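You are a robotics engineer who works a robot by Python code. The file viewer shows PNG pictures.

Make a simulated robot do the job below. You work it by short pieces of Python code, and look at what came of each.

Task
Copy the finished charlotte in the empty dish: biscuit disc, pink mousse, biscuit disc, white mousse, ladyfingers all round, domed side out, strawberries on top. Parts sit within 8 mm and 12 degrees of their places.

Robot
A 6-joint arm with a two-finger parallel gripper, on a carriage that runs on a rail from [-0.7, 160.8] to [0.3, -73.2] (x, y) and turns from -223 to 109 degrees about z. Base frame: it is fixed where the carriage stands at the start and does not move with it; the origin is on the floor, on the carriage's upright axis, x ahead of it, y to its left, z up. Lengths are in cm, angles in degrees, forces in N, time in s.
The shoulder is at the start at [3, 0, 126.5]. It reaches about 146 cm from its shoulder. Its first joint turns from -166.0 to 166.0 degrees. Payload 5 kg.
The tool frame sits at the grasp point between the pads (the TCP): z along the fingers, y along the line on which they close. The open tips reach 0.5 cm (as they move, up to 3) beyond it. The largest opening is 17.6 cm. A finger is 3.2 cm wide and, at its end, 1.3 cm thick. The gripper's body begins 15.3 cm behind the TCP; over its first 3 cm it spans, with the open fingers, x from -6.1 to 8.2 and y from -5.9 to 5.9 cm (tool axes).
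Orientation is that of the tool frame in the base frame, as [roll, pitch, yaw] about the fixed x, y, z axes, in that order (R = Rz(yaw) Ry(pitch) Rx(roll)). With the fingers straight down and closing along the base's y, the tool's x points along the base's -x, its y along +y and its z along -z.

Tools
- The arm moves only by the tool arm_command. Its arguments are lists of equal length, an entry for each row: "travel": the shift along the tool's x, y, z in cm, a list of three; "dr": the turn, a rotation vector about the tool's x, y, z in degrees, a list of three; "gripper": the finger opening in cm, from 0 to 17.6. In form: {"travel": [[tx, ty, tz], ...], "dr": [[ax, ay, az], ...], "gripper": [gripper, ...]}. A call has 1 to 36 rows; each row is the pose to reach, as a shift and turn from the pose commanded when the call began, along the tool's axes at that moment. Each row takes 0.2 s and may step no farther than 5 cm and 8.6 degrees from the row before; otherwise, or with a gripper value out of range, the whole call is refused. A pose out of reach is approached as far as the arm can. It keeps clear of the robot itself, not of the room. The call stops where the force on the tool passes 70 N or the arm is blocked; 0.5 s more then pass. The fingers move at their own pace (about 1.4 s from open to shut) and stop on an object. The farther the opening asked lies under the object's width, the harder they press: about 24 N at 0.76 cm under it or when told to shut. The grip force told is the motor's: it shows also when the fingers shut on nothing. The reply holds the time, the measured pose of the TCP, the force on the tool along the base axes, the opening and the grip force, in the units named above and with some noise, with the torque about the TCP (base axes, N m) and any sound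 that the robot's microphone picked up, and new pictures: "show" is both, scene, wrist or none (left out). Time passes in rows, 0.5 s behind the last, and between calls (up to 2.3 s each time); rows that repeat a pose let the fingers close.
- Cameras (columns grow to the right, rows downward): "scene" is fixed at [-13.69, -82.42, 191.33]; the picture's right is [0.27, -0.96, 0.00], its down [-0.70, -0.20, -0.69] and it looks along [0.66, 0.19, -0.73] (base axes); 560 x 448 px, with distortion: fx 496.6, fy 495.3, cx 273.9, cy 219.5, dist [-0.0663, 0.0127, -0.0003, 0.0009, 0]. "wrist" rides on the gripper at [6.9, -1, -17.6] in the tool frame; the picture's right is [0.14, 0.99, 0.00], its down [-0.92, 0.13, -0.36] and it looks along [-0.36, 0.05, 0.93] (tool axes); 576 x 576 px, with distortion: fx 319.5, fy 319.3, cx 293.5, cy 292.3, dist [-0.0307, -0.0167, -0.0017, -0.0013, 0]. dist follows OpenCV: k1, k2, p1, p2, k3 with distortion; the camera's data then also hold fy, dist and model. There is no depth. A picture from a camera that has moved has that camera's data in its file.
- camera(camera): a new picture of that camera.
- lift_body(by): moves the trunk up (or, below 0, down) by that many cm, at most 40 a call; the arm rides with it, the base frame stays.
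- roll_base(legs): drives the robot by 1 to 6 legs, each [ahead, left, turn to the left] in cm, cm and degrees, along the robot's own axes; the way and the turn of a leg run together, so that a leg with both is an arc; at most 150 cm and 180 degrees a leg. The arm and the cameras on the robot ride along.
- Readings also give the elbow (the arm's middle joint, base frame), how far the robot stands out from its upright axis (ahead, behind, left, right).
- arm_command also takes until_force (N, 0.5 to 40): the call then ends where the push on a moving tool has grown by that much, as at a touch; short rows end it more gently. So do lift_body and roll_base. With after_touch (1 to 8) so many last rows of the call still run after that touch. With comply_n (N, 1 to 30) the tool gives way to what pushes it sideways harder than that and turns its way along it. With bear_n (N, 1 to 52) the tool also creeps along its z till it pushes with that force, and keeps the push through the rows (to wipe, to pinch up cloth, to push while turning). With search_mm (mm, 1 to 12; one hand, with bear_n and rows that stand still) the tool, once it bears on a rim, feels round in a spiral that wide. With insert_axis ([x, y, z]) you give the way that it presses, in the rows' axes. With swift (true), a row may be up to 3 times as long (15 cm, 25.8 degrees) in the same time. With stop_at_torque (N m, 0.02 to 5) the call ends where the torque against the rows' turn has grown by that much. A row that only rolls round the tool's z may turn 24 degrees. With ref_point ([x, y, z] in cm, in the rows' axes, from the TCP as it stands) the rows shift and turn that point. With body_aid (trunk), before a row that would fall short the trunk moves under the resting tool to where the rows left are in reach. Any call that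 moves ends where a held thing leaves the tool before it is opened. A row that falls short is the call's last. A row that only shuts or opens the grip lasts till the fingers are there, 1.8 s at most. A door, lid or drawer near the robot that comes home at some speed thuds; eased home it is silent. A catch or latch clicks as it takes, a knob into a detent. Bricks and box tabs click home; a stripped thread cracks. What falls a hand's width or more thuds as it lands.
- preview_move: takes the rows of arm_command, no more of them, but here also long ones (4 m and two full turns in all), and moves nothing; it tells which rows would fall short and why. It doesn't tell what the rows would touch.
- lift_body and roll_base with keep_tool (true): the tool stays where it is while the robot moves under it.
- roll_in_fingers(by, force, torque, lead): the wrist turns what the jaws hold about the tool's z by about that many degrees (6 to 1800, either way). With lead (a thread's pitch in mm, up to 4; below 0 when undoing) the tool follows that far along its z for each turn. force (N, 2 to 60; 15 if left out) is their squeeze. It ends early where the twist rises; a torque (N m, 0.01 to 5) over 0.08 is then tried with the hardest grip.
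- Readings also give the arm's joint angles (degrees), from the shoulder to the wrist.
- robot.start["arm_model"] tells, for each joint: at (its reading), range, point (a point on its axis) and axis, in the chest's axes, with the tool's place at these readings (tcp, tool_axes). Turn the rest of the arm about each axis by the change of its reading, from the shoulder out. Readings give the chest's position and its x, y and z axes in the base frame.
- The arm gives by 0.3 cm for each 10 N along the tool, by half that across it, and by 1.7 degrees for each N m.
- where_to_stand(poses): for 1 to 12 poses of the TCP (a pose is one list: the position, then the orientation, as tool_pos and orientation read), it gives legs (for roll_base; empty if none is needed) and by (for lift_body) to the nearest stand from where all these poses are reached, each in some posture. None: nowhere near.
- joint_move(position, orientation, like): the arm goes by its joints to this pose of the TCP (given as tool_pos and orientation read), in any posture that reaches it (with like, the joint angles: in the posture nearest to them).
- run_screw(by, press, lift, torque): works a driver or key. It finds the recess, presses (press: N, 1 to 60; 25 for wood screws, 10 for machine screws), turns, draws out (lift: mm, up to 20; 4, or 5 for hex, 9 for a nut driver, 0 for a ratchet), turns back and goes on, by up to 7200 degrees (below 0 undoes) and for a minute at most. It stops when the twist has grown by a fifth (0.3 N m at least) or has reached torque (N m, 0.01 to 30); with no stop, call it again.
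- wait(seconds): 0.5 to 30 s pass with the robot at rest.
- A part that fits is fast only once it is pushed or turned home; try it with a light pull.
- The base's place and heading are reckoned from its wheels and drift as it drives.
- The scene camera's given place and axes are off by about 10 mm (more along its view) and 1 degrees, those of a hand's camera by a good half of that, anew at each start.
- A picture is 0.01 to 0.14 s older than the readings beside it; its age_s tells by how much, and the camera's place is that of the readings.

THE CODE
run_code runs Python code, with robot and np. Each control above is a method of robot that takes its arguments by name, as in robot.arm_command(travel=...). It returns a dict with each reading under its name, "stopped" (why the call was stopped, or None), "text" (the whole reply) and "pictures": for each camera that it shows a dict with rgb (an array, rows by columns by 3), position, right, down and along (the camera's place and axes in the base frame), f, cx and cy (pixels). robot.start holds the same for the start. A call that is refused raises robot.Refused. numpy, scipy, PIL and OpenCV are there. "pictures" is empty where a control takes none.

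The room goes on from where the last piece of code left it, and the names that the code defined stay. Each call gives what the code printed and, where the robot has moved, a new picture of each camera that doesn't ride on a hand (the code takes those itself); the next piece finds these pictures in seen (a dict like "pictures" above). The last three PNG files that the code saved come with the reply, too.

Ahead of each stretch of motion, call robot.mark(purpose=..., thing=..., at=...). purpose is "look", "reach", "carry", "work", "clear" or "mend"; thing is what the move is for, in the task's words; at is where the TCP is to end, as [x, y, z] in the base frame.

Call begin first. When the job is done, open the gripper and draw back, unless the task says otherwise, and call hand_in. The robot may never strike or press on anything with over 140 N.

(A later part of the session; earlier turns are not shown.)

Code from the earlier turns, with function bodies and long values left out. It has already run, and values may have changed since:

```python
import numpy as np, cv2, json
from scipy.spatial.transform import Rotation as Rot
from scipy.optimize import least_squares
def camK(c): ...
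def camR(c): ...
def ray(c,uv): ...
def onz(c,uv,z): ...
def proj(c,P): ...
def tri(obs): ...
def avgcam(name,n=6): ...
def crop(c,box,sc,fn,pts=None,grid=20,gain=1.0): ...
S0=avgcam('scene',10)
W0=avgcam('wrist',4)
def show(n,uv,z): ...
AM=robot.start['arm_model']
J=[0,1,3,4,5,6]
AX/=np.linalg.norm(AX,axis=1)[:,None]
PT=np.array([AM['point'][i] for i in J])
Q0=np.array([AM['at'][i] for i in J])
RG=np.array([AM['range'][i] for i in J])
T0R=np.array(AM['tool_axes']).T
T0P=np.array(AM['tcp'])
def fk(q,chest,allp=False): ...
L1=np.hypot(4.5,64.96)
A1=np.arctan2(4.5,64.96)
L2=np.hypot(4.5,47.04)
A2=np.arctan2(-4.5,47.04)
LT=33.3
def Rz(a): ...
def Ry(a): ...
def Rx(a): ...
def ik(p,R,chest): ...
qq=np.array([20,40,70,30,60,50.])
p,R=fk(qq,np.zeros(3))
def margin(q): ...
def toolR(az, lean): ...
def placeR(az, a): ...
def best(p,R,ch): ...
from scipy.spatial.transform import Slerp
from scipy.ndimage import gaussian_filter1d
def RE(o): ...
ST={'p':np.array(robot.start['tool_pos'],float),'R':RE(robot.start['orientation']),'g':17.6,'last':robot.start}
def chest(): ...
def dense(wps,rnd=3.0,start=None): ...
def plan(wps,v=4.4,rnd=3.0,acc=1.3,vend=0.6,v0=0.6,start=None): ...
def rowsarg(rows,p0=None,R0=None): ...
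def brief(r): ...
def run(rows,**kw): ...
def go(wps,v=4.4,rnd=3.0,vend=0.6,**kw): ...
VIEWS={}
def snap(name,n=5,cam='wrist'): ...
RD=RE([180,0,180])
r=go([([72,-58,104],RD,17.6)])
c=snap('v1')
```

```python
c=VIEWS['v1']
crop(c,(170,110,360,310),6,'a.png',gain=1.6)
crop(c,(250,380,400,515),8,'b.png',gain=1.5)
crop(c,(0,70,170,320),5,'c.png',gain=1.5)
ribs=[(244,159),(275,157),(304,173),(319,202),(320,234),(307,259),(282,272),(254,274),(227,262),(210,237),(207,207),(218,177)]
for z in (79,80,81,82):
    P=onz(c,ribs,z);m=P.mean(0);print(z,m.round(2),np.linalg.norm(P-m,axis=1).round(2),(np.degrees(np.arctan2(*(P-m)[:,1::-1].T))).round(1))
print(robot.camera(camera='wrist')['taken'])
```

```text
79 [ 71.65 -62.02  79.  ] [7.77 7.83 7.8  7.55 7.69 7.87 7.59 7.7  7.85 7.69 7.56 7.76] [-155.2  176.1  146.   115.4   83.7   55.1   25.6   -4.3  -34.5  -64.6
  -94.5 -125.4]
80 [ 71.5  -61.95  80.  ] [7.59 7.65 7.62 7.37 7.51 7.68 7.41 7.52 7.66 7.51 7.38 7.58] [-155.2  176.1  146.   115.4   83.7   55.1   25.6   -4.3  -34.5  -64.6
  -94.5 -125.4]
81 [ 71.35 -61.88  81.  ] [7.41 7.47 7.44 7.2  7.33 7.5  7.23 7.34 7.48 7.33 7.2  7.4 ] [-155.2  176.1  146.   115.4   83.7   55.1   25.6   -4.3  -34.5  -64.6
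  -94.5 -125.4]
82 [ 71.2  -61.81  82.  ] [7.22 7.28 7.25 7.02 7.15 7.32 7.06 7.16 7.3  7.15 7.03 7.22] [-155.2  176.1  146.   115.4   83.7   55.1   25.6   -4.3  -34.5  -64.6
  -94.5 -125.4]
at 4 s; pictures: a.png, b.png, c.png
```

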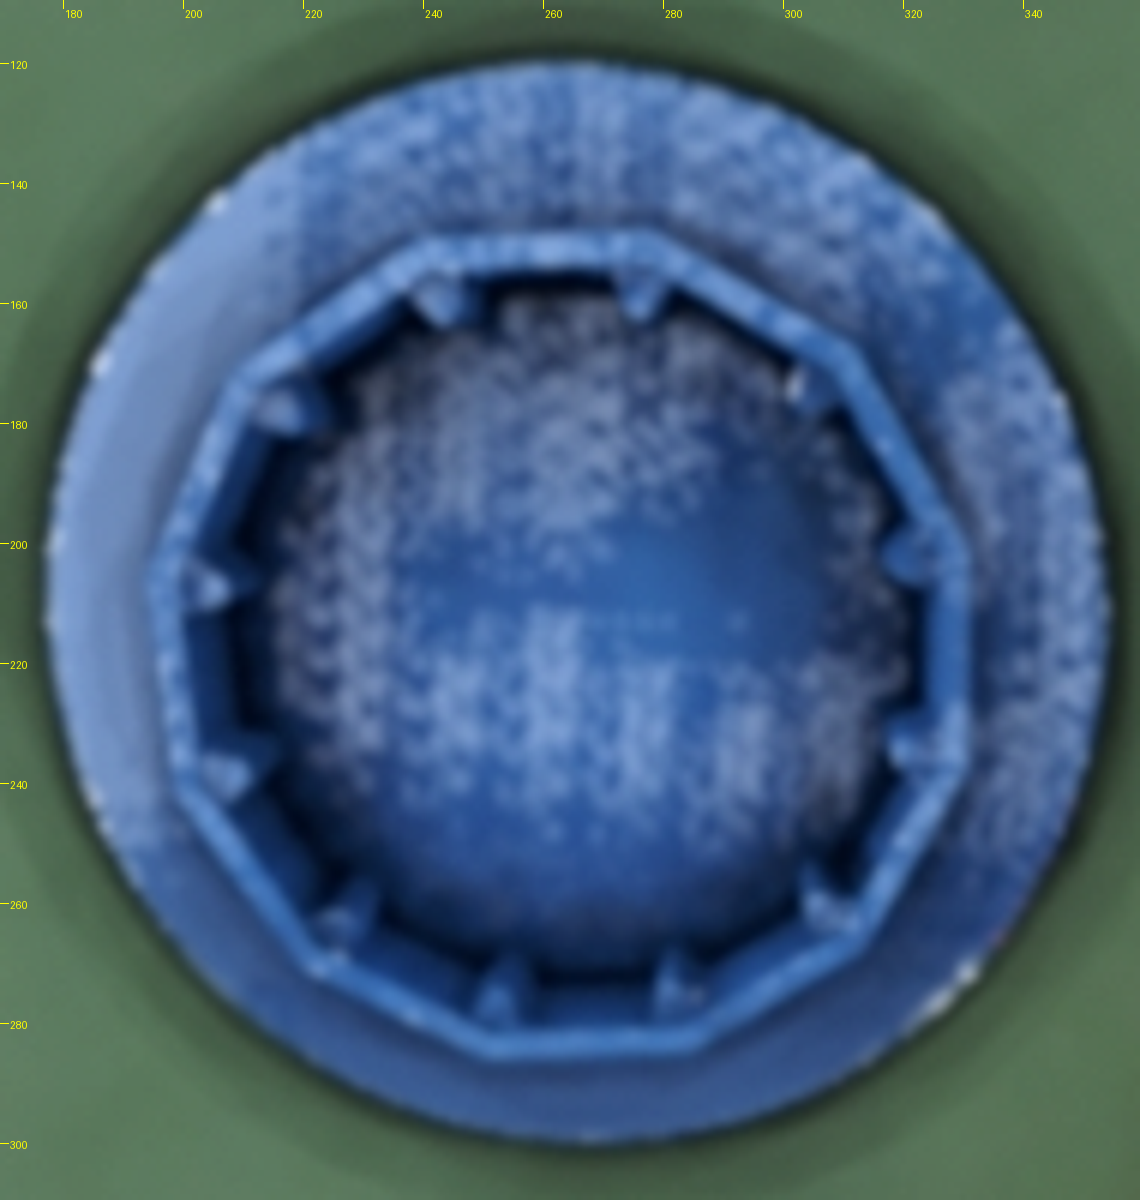

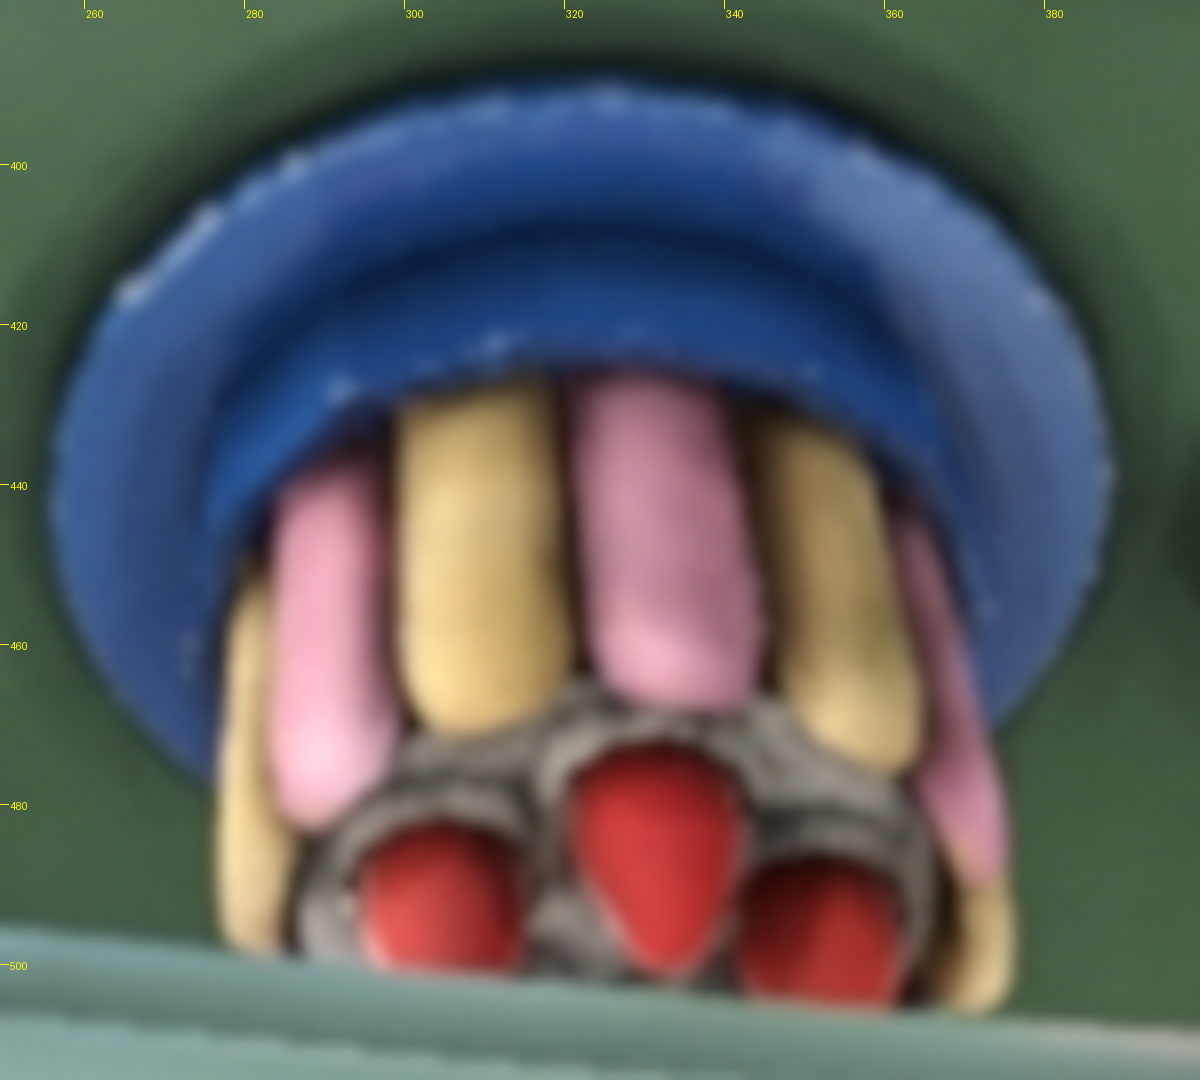

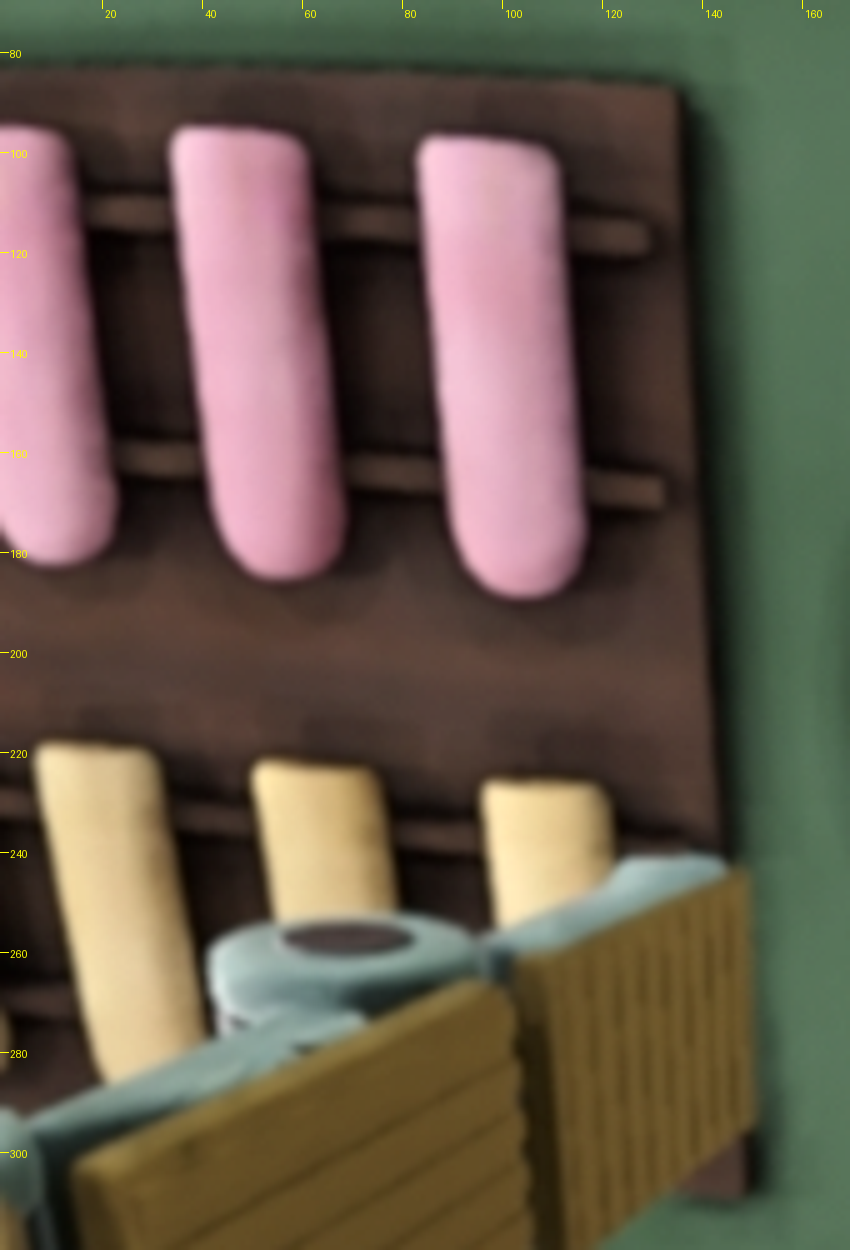

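```python
# nominal mount
Rt0=RE(robot.start['orientation']);w=robot.start['pictures']['wrist']
print(Rt0.T@(w['position']-np.array(robot.start['tool_pos'])),(camR(w)@Rt0).round(4))
c=VIEWS['v1'];Rt1=RE(ST['last']['orientation']);print(Rt1.T@(c['position']-np.array(ST['last']['tool_pos'])),(camR(c)@Rt1).round(4))
VIEWS['W0']=W0;VIEWS['S0']=S0
S1=snap('S1',8,'scene')
crop(S1,(215,95,335,215),9,'a.png',grid=10,gain=1.2)
crop(c,(360,120,576,380),5,'b.png',gain=1.7)
crop(c,(20,320,520,500),3.5,'c.png',gain=1.2)
```

```text
[  7.03  -1.04 -17.68] [[ 1.387e-01  9.903e-01  2.000e-04]
 [-9.228e-01  1.293e-01 -3.630e-01]
 [-3.596e-01  5.010e-02  9.318e-01]]
[  7.07419619  -1.08       -17.63893841] [[ 1.396e-01  9.902e-01 -8.000e-04]
 [-9.221e-01  1.297e-01 -3.646e-01]
 [-3.609e-01  5.170e-02  9.312e-01]]
at 4 s; pictures: a.png, b.png, c.png
```

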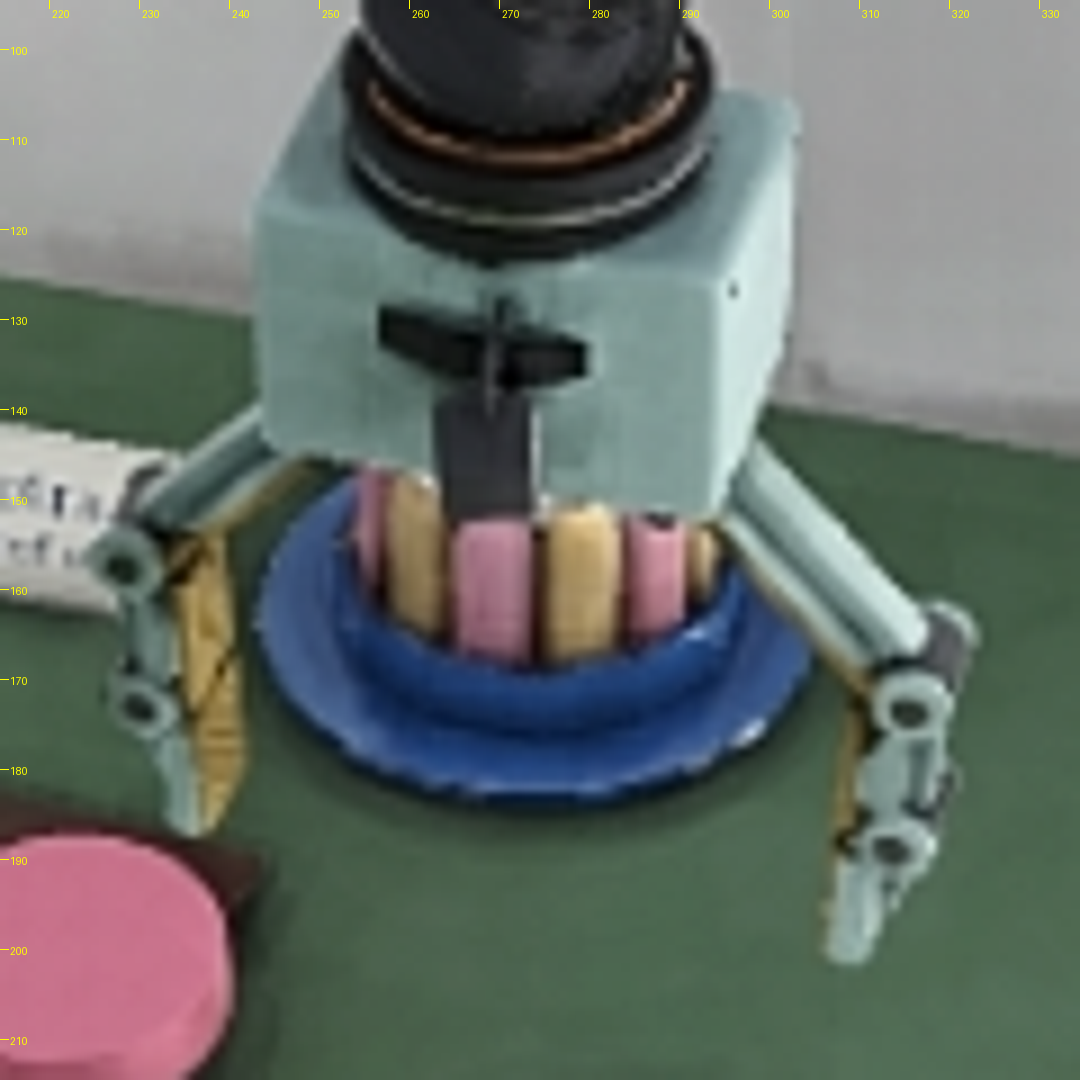

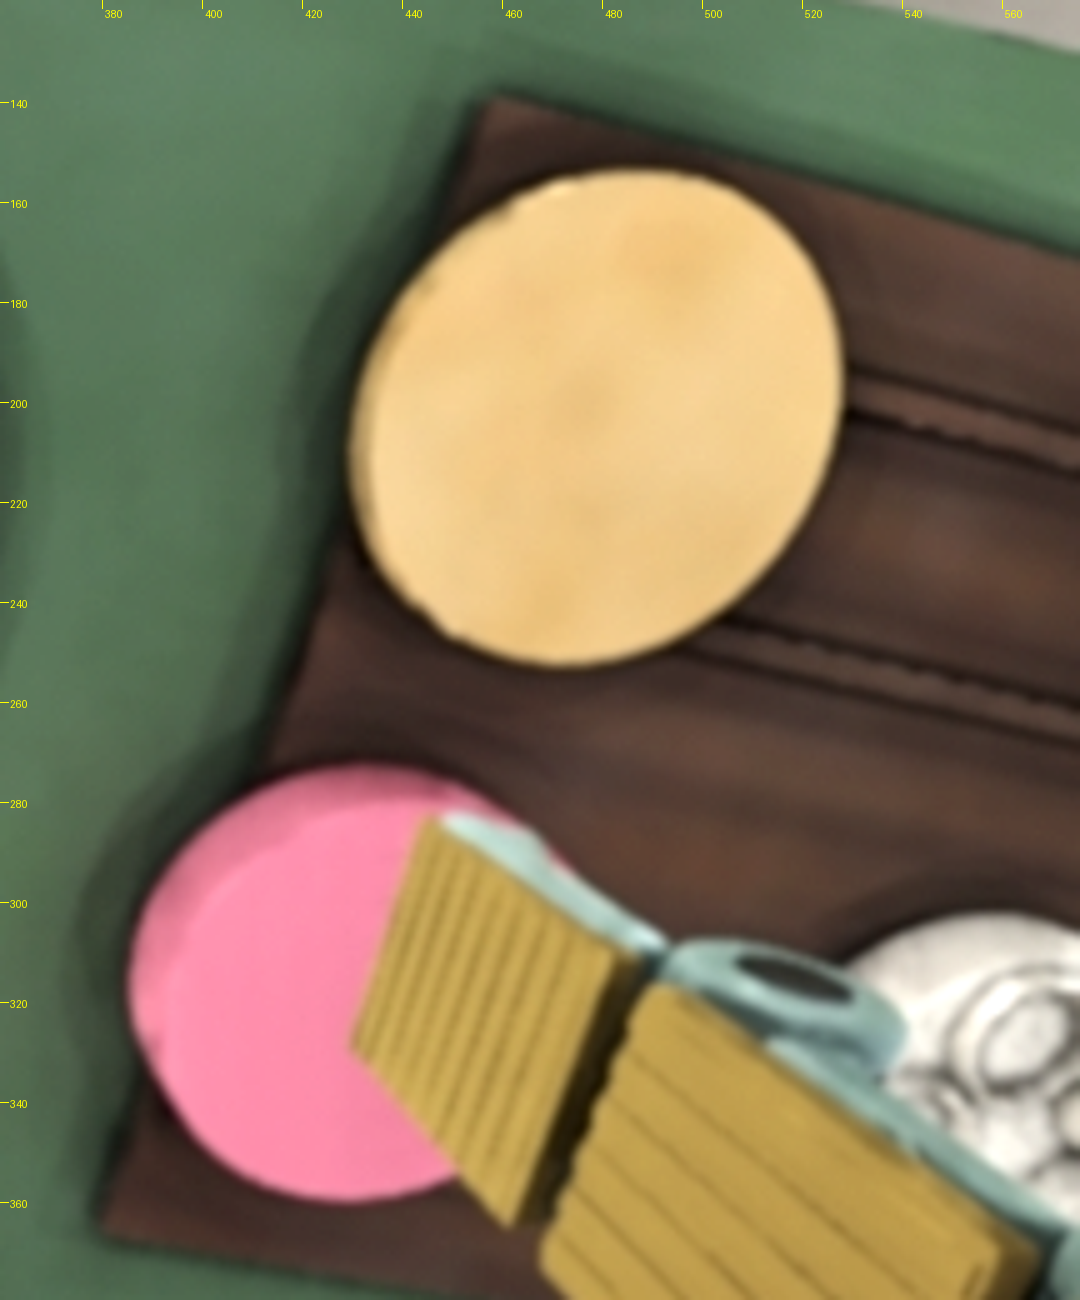

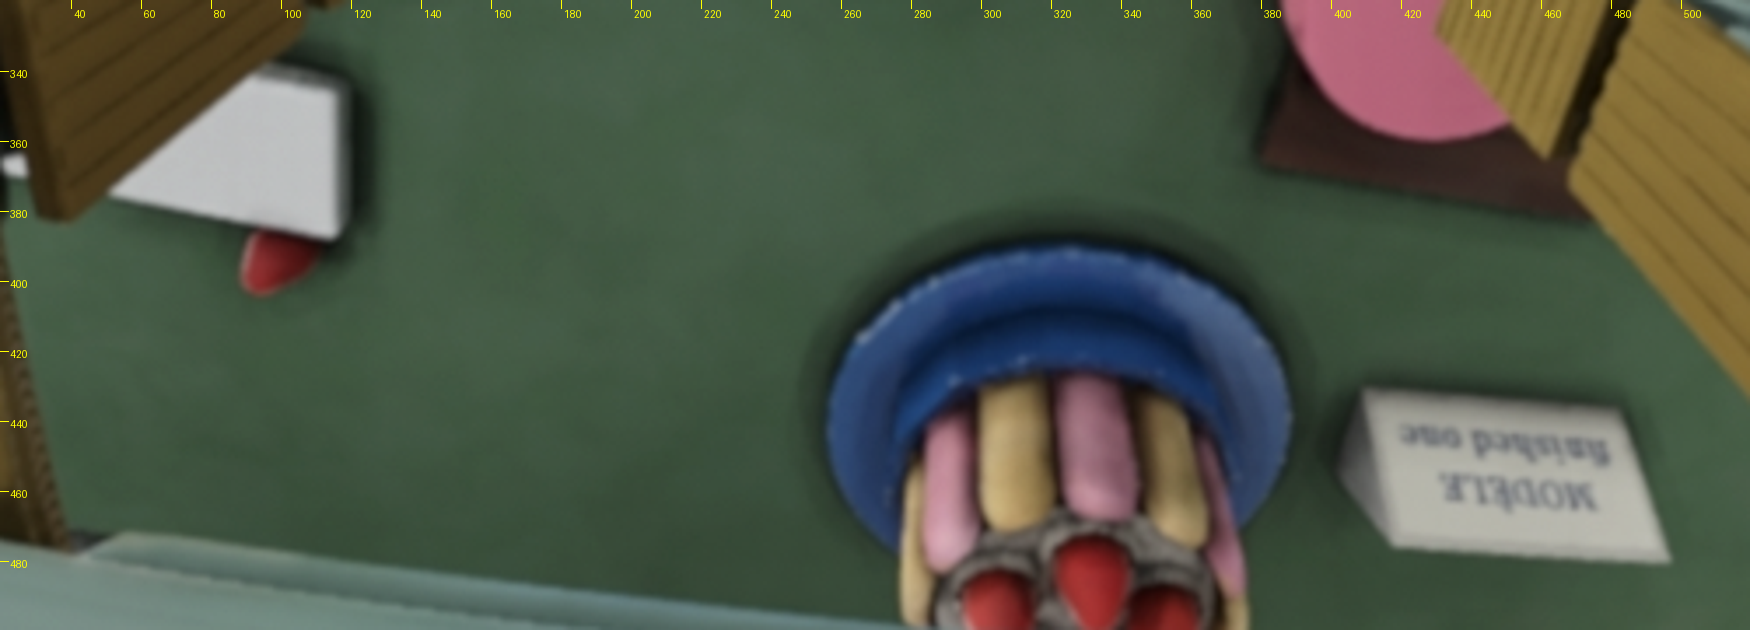

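```python
MP=np.array([7.03,-1.04,-17.66]);MR=camR(robot.start['pictures']['wrist'])@Rt0   # rows: camera axes in tool frame
def toolof(c):
    R=camR(c).T@MR; return np.array(c['position'])-R@MP,R
def mk(c,pos,M):
    d=dict(c);d['position']=pos;d['right'],d['down'],d['along']=M;return d
CAL={'w':np.zeros(6),'s':np.zeros(6),'v':{}}
def cal(name,w=None,s=None,dv=None):
    c=VIEWS[name];w=CAL['w'] if w is None else w;s=CAL['s'] if s is None else s
    if c['rgb'].shape[0]==448:
        return mk(c,np.array(c['position'])+s[:3],camR(c)@Rot.from_rotvec(s[3:],degrees=True).as_matrix().T)
    p,R=toolof(c)
    dv=CAL['v'].get(name,np.zeros(6)) if dv is None else dv
    p=p+dv[:3];R=Rot.from_rotvec(dv[3:],degrees=True).as_matrix()@R
    return mk(c,p+R@(MP+w[:3]),MR@Rot.from_rotvec(w[3:],degrees=True).as_matrix().T@R.T)
def toolcam(w=None):
    w=CAL['w'] if w is None else w
    return mk(VIEWS['v1'],MP+w[:3],MR@Rot.from_rotvec(w[3:],degrees=True).as_matrix().T)
tips=np.array([(1.6,-8.785,.5),(-1.6,-8.785,.5),(1.6,8.785,.5),(-1.6,8.785,.5)]);tipuv=np.array([(148.3,244),(150.3,293.5),(444.5,283),(429.5,328.5)])
print(proj(toolcam(),tips).round(1))
F={'trayF':{'S0':(329.3,289),'v1':(135,87),'W0':(209,476.5)},
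'trayB':{'S0':(342,219.8),'v1':(148.5,308.5)},
'trayF2':{'S0':(463.3,313),'W0':(56,461.5)},
'boardF':{'S0':(204.5,260),'v1':(458,139),'W0':(364,493.5)},
'boardF2':{'S0':(113,233),'W0':(483,506.5)},
'boardB':{'S0':(244,190),'v1':(380,366.5)},
'slabB':{'S0':(365,192),'v1':(115.5,388)},'slabF':{'S0':(360.7,207),'v1':(115.5,345)},
'sg1':{'S0':(199.5,139),'v1':(497,480.3)},'sg2':{'S0':(234.3,144.7),'v1':(417.5,475.7)},'sg3':{'S0':(198.7,157.7),'v1':(482.5,436.3)},'sg4':{'S0':(233.5,163.5),'v1':(409,430.5)},
}
def BA():
    names=list(F);X0=np.array([tri([(cal(v),uv) for v,uv in F[n].items()])[0] for n in names])
    def res(x):
        w,s=x[:6],x[6:12];X=x[13:].reshape(-1,3);C={v:cal(v,w,s) for v in VIEWS}
        r=[w[:3]/.5,w[3:]/.6,s[:3]/1.0,s[3:]/1.,[x[12]/.2]]
        for n,P in zip(names,X):
            for v,uv in F[n].items(): r.append((proj(C[v],P)[0]-uv)/.7)
        r.append(((proj(toolcam(w),tips+[0,0,x[12]])-tipuv)/1.5).ravel())
        p,R=toolof(VIEWS['v1'])
        r.append(((proj(C['S0'],p+np.array([(1.6,9.4,.5),(1.6,-9.4,.5)])@R.T)-[(235.3,187),(308.8,201.3)])/1).ravel())
        return np.concatenate(r)
    o=least_squares(res,np.r_[CAL['w'],CAL['s'],0,X0.ravel()]);x=o.x
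    CAL['w'],CAL['s']=x[:6],x[6:12];print(x[:13].round(2),o.cost)
    for n,P in zip(names,x[13:].reshape(-1,3)): print(n,P.round(2),[(proj(cal(v),P)[0]-uv).round(1).tolist() for v,uv in F[n].items()])
    print(proj(toolcam(),tips)-tipuv)
BA()
print(tri([(cal('S0'),(200,236)),(cal('v1'),(480.5,202.5))]),tri([(cal('S0'),(284.3,236.7)),(cal('v1'),(264,219))]))
```

```text
[[148.8 247.8]
 [150.  298.2]
 [440.3 287.1]
 [425.3 333. ]]
[-0.32  0.06  0.15  0.29 -0.06  0.25 -0.69 -0.3  -0.72  0.02  0.87 -0.19
 -0.01] 3.7020426794652765
trayF [ 59.49 -76.34  84.38] [[-0.2, 0.3], [-0.1, 0.1], [-0.0, 0.1]]
trayB [ 84.17 -75.2   84.67] [[0.1, -0.1], [0.1, -0.1]]
trayF2 [  61.45 -110.16   84.11] [[-0.1, -0.1], [-0.1, -0.1]]
boardF [ 59.78 -42.19  84.59] [[0.5, 0.0], [0.1, 0.0], [0.3, -0.1]]
boardF2 [ 61.86 -13.16  84.51] [[-0.3, 0.0], [-0.2, 0.1]]
boardB [ 89.01 -43.78  84.04] [[0.0, 0.0], [0.0, 0.0]]
slabB [ 96.75 -79.93  85.43] [[0.2, -0.4], [0.1, -0.2]]
slabF [ 89.92 -79.56  85.2 ] [[-0.3, 0.5], [-0.1, 0.2]]
sg1 [101.94 -24.74  90.23] [[0.0, -0.2], [0.0, -0.1]]
sg2 [102.63 -36.38  89.72] [[0.0, -0.1], [0.0, -0.0]]
sg3 [ 99.46 -24.71  84.28] [[-0.0, -0.1], [-0.0, -0.0]]
sg4 [ 99.21 -36.94  84.69] [[0.0, 0.0], [0.0, 0.0]]
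[[ 4.96765248e-01 -8.48358406e-01]
 [-2.23566818e-04  7.93904816e-01]
 [-1.43230979e-01 -6.49688764e-01]
 [-3.78640318e-01  7.07039850e-01]]
(array([ 65.7743063 , -38.74152018,  86.70164709]), [array([0.2, 0.2]), array([0.8, 0.3])]) (array([ 70.50284189, -61.48611322,  88.23638983]), [array([ 0.1, -0. ]), array([ 0.2, -0.1])])
at 4 s; pictures: none, as the robot has not moved
```

```python
RD1=Rz(10.5)@RD
robot.mark(purpose='reach',thing='biscuit disc',at=[66.5,-44,99])
r=go([([66.5,-44,99],RD1,13.5)])
c=snap('v2');crop(c,(0,0,576,576),2,'a.png',grid=50,gain=1.3)
```

```text
t 6.1 pos [66.59, -43.98, 99.07] ori [-179.7, 0.2, -169.6] F [-0.4, -0.7, 0.2] M [-0.01, 0.01, 0.02] grip 13.46 0.0 q [34.6, 44.1, 0.0, 104.0, -0.3, 31.7, -44.8] chest [0.02, 0.07, 126.44]  
  >> joints allow a turn about the tool's z of: [210.0, -120.0]
   err [0.09 0.02 0.07] [-0.26 -0.25 -0.1 ]
at 6 s; pictures: scene, a.png
```

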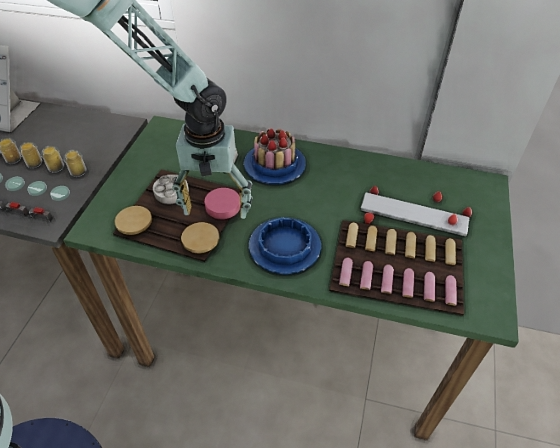

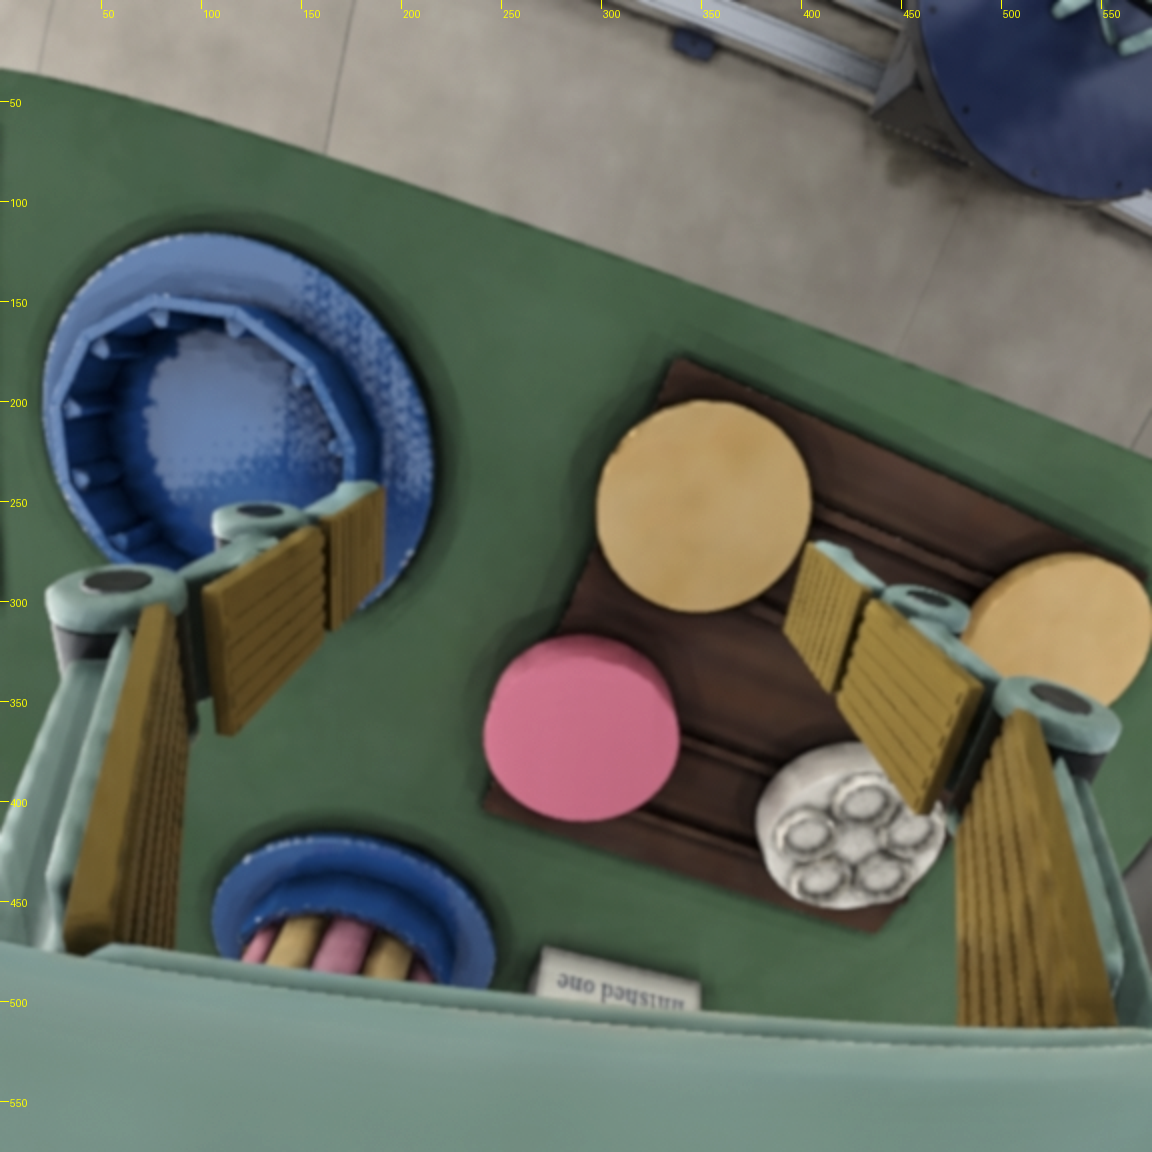

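```python
from scipy.ndimage import map_coordinates
def samp(img,uv): 
    return np.stack([map_coordinates(img[:,:,k].astype(float),[uv[...,1],uv[...,0]],order=1,mode='nearest') for k in range(3)],-1)
def hullpts(c,P,n=72):
    uv=proj(c,P).astype(np.float32);h=cv2.convexHull(uv)[:,0].astype(float);h=np.r_[h,h[:1]]
    s=np.r_[0,np.cumsum(np.linalg.norm(np.diff(h,axis=0),axis=1))];t=np.linspace(0,s[-1],n,endpoint=False)
    f=lambda t:np.c_[np.interp(t%s[-1],s,h[:,0]),np.interp(t%s[-1],s,h[:,1])]
    q=f(t);d=f(t+1.5)-f(t-1.5);nn=np.c_[d[:,1],-d[:,0]];nn/=np.linalg.norm(nn,axis=1)[:,None]
    if ((q-q.mean(0))*nn).sum()<0: nn=-nn
    return q,nn
def cylP(x,y,z0,z1,r,n=90):
    a=np.linspace(0,2*np.pi,n,endpoint=False)
    return np.r_[np.c_[x+r*np.cos(a),y+r*np.sin(a),np.full(n,z0)],np.c_[x+r*np.cos(a),y+r*np.sin(a),np.full(n,z1)]]
def edges(c,q,nn,w,score,thr,ok=None):
    t=np.arange(-w,w+.01,.25);out=[]
    for a,b in zip(q,nn):
        uv=a+t[:,None]*b
        H,Wd=c['rgb'].shape[:2]
        if uv.min()<1 or uv[:,0].max()>Wd-2 or uv[:,1].max()>H-2: continue
        if ok is not None and not ok(a): continue
        s=gaussian_filter1d(score(samp(c['rgb'],uv)),2,mode='nearest');g=-np.gradient(s)*4;i=np.argmax(g)
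        if 0<i<len(t)-1 and g[i]>thr:
            d=(g[i-1]-g[i+1])/(2*(g[i-1]-2*g[i]+g[i+1])-1e-9);out.append(a+(t[i]+d*.25)*b)
    return np.array(out).reshape(-1,2)
def cylres(c,uv,x,y,z0,z1,r):
    a=onz(c,uv,z0)[:,:2]-[x,y];b=onz(c,uv,z1+1e-4)[:,:2]-[x,y];d=b-a
    t=np.clip(-(a*d).sum(1)/(d*d).sum(1),0,1);dist=np.linalg.norm(np.array([x,y,z1])-c['position'])
    return (np.linalg.norm(a+t[:,None]*d,axis=1)-r)*c['f']/dist
scR=lambda p:p[...,0]
scB=lambda p:p[...,2]-0.7*p[...,1]
scL=lambda p:p.mean(-1)
def fingermask(name):
    return {'v1':lambda a:not((a[0]<155 and a[1]>237)or(a[0]>425 and a[1]>278 and a[1]<390-0*a[0] and a[0]<560 and a[1]>278+(a[0]-450)*.4-8) or a[1]>490),
            'v2':lambda a:not((a[0]<196 and 236<a[1]<372)or(388<a[0]<495 and 266+(a[0]-410)*.5<a[1]<320+(a[0]-388)*1.3)or(a[0]>470 and 325<a[1]<420 and a[0]<565) or a[1]>475)}.get(name)
CY={'plate':[70.4,-61.5,84.6,84.9,10.1],'b1':[65.8,-38.7,85.3,86.7,5.1],'b2':[66.7,-17.6,85.3,86.7,5.1],'pink':[80.3,-40.3,85.3,88,5.1],'white':[81.7,-22.8,85.3,88,5.1],'mplate':[104.7,-49,84.6,84.9,10.1]}
CV={'plate':['S0','v1','v2'],'b1':['S0','v1','v2'],'b2':['S0','v2'],'pink':['S0','v1','v2'],'white':['S0','v2'],'mplate':['S0','v1','v2']}
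CS={'plate':scB,'mplate':scB,'b1':scR,'b2':scR,'pink':scR,'white':scL}
E={}
def getE(w=5):
    for n in CY:
        for v in CV[n]:
            c=cal(v);q,nn=hullpts(c,cylP(*CY[n]));ok=fingermask(v)
            if n=='mplate': ok=(lambda a:a[1]>152) if v=='S0' else (lambda a:a[1]<465)
            if n=='plate' and v=='S0': ok=lambda a:a[1]>225
            E[n,v]=edges(c,q,nn,w if v!='S0' else w*.6,CS[n],5,ok)
getE(7)
crop(cal('v2'),(0,100,576,500),3,'a.png',pts=np.concatenate([E[k] for k in E if k[1]=='v2']),gain=1.3)
crop(cal('S0'),(100,120,340,290),6,'b.png',pts=np.concatenate([E[k] for k in E if k[1]=='S0']),gain=1.3)
crop(cal('v2'),(15,110,225,300),6,'c.png',gain=1.7,grid=10)
```

```text
at 6 s; pictures: a.png, b.png, c.png
```

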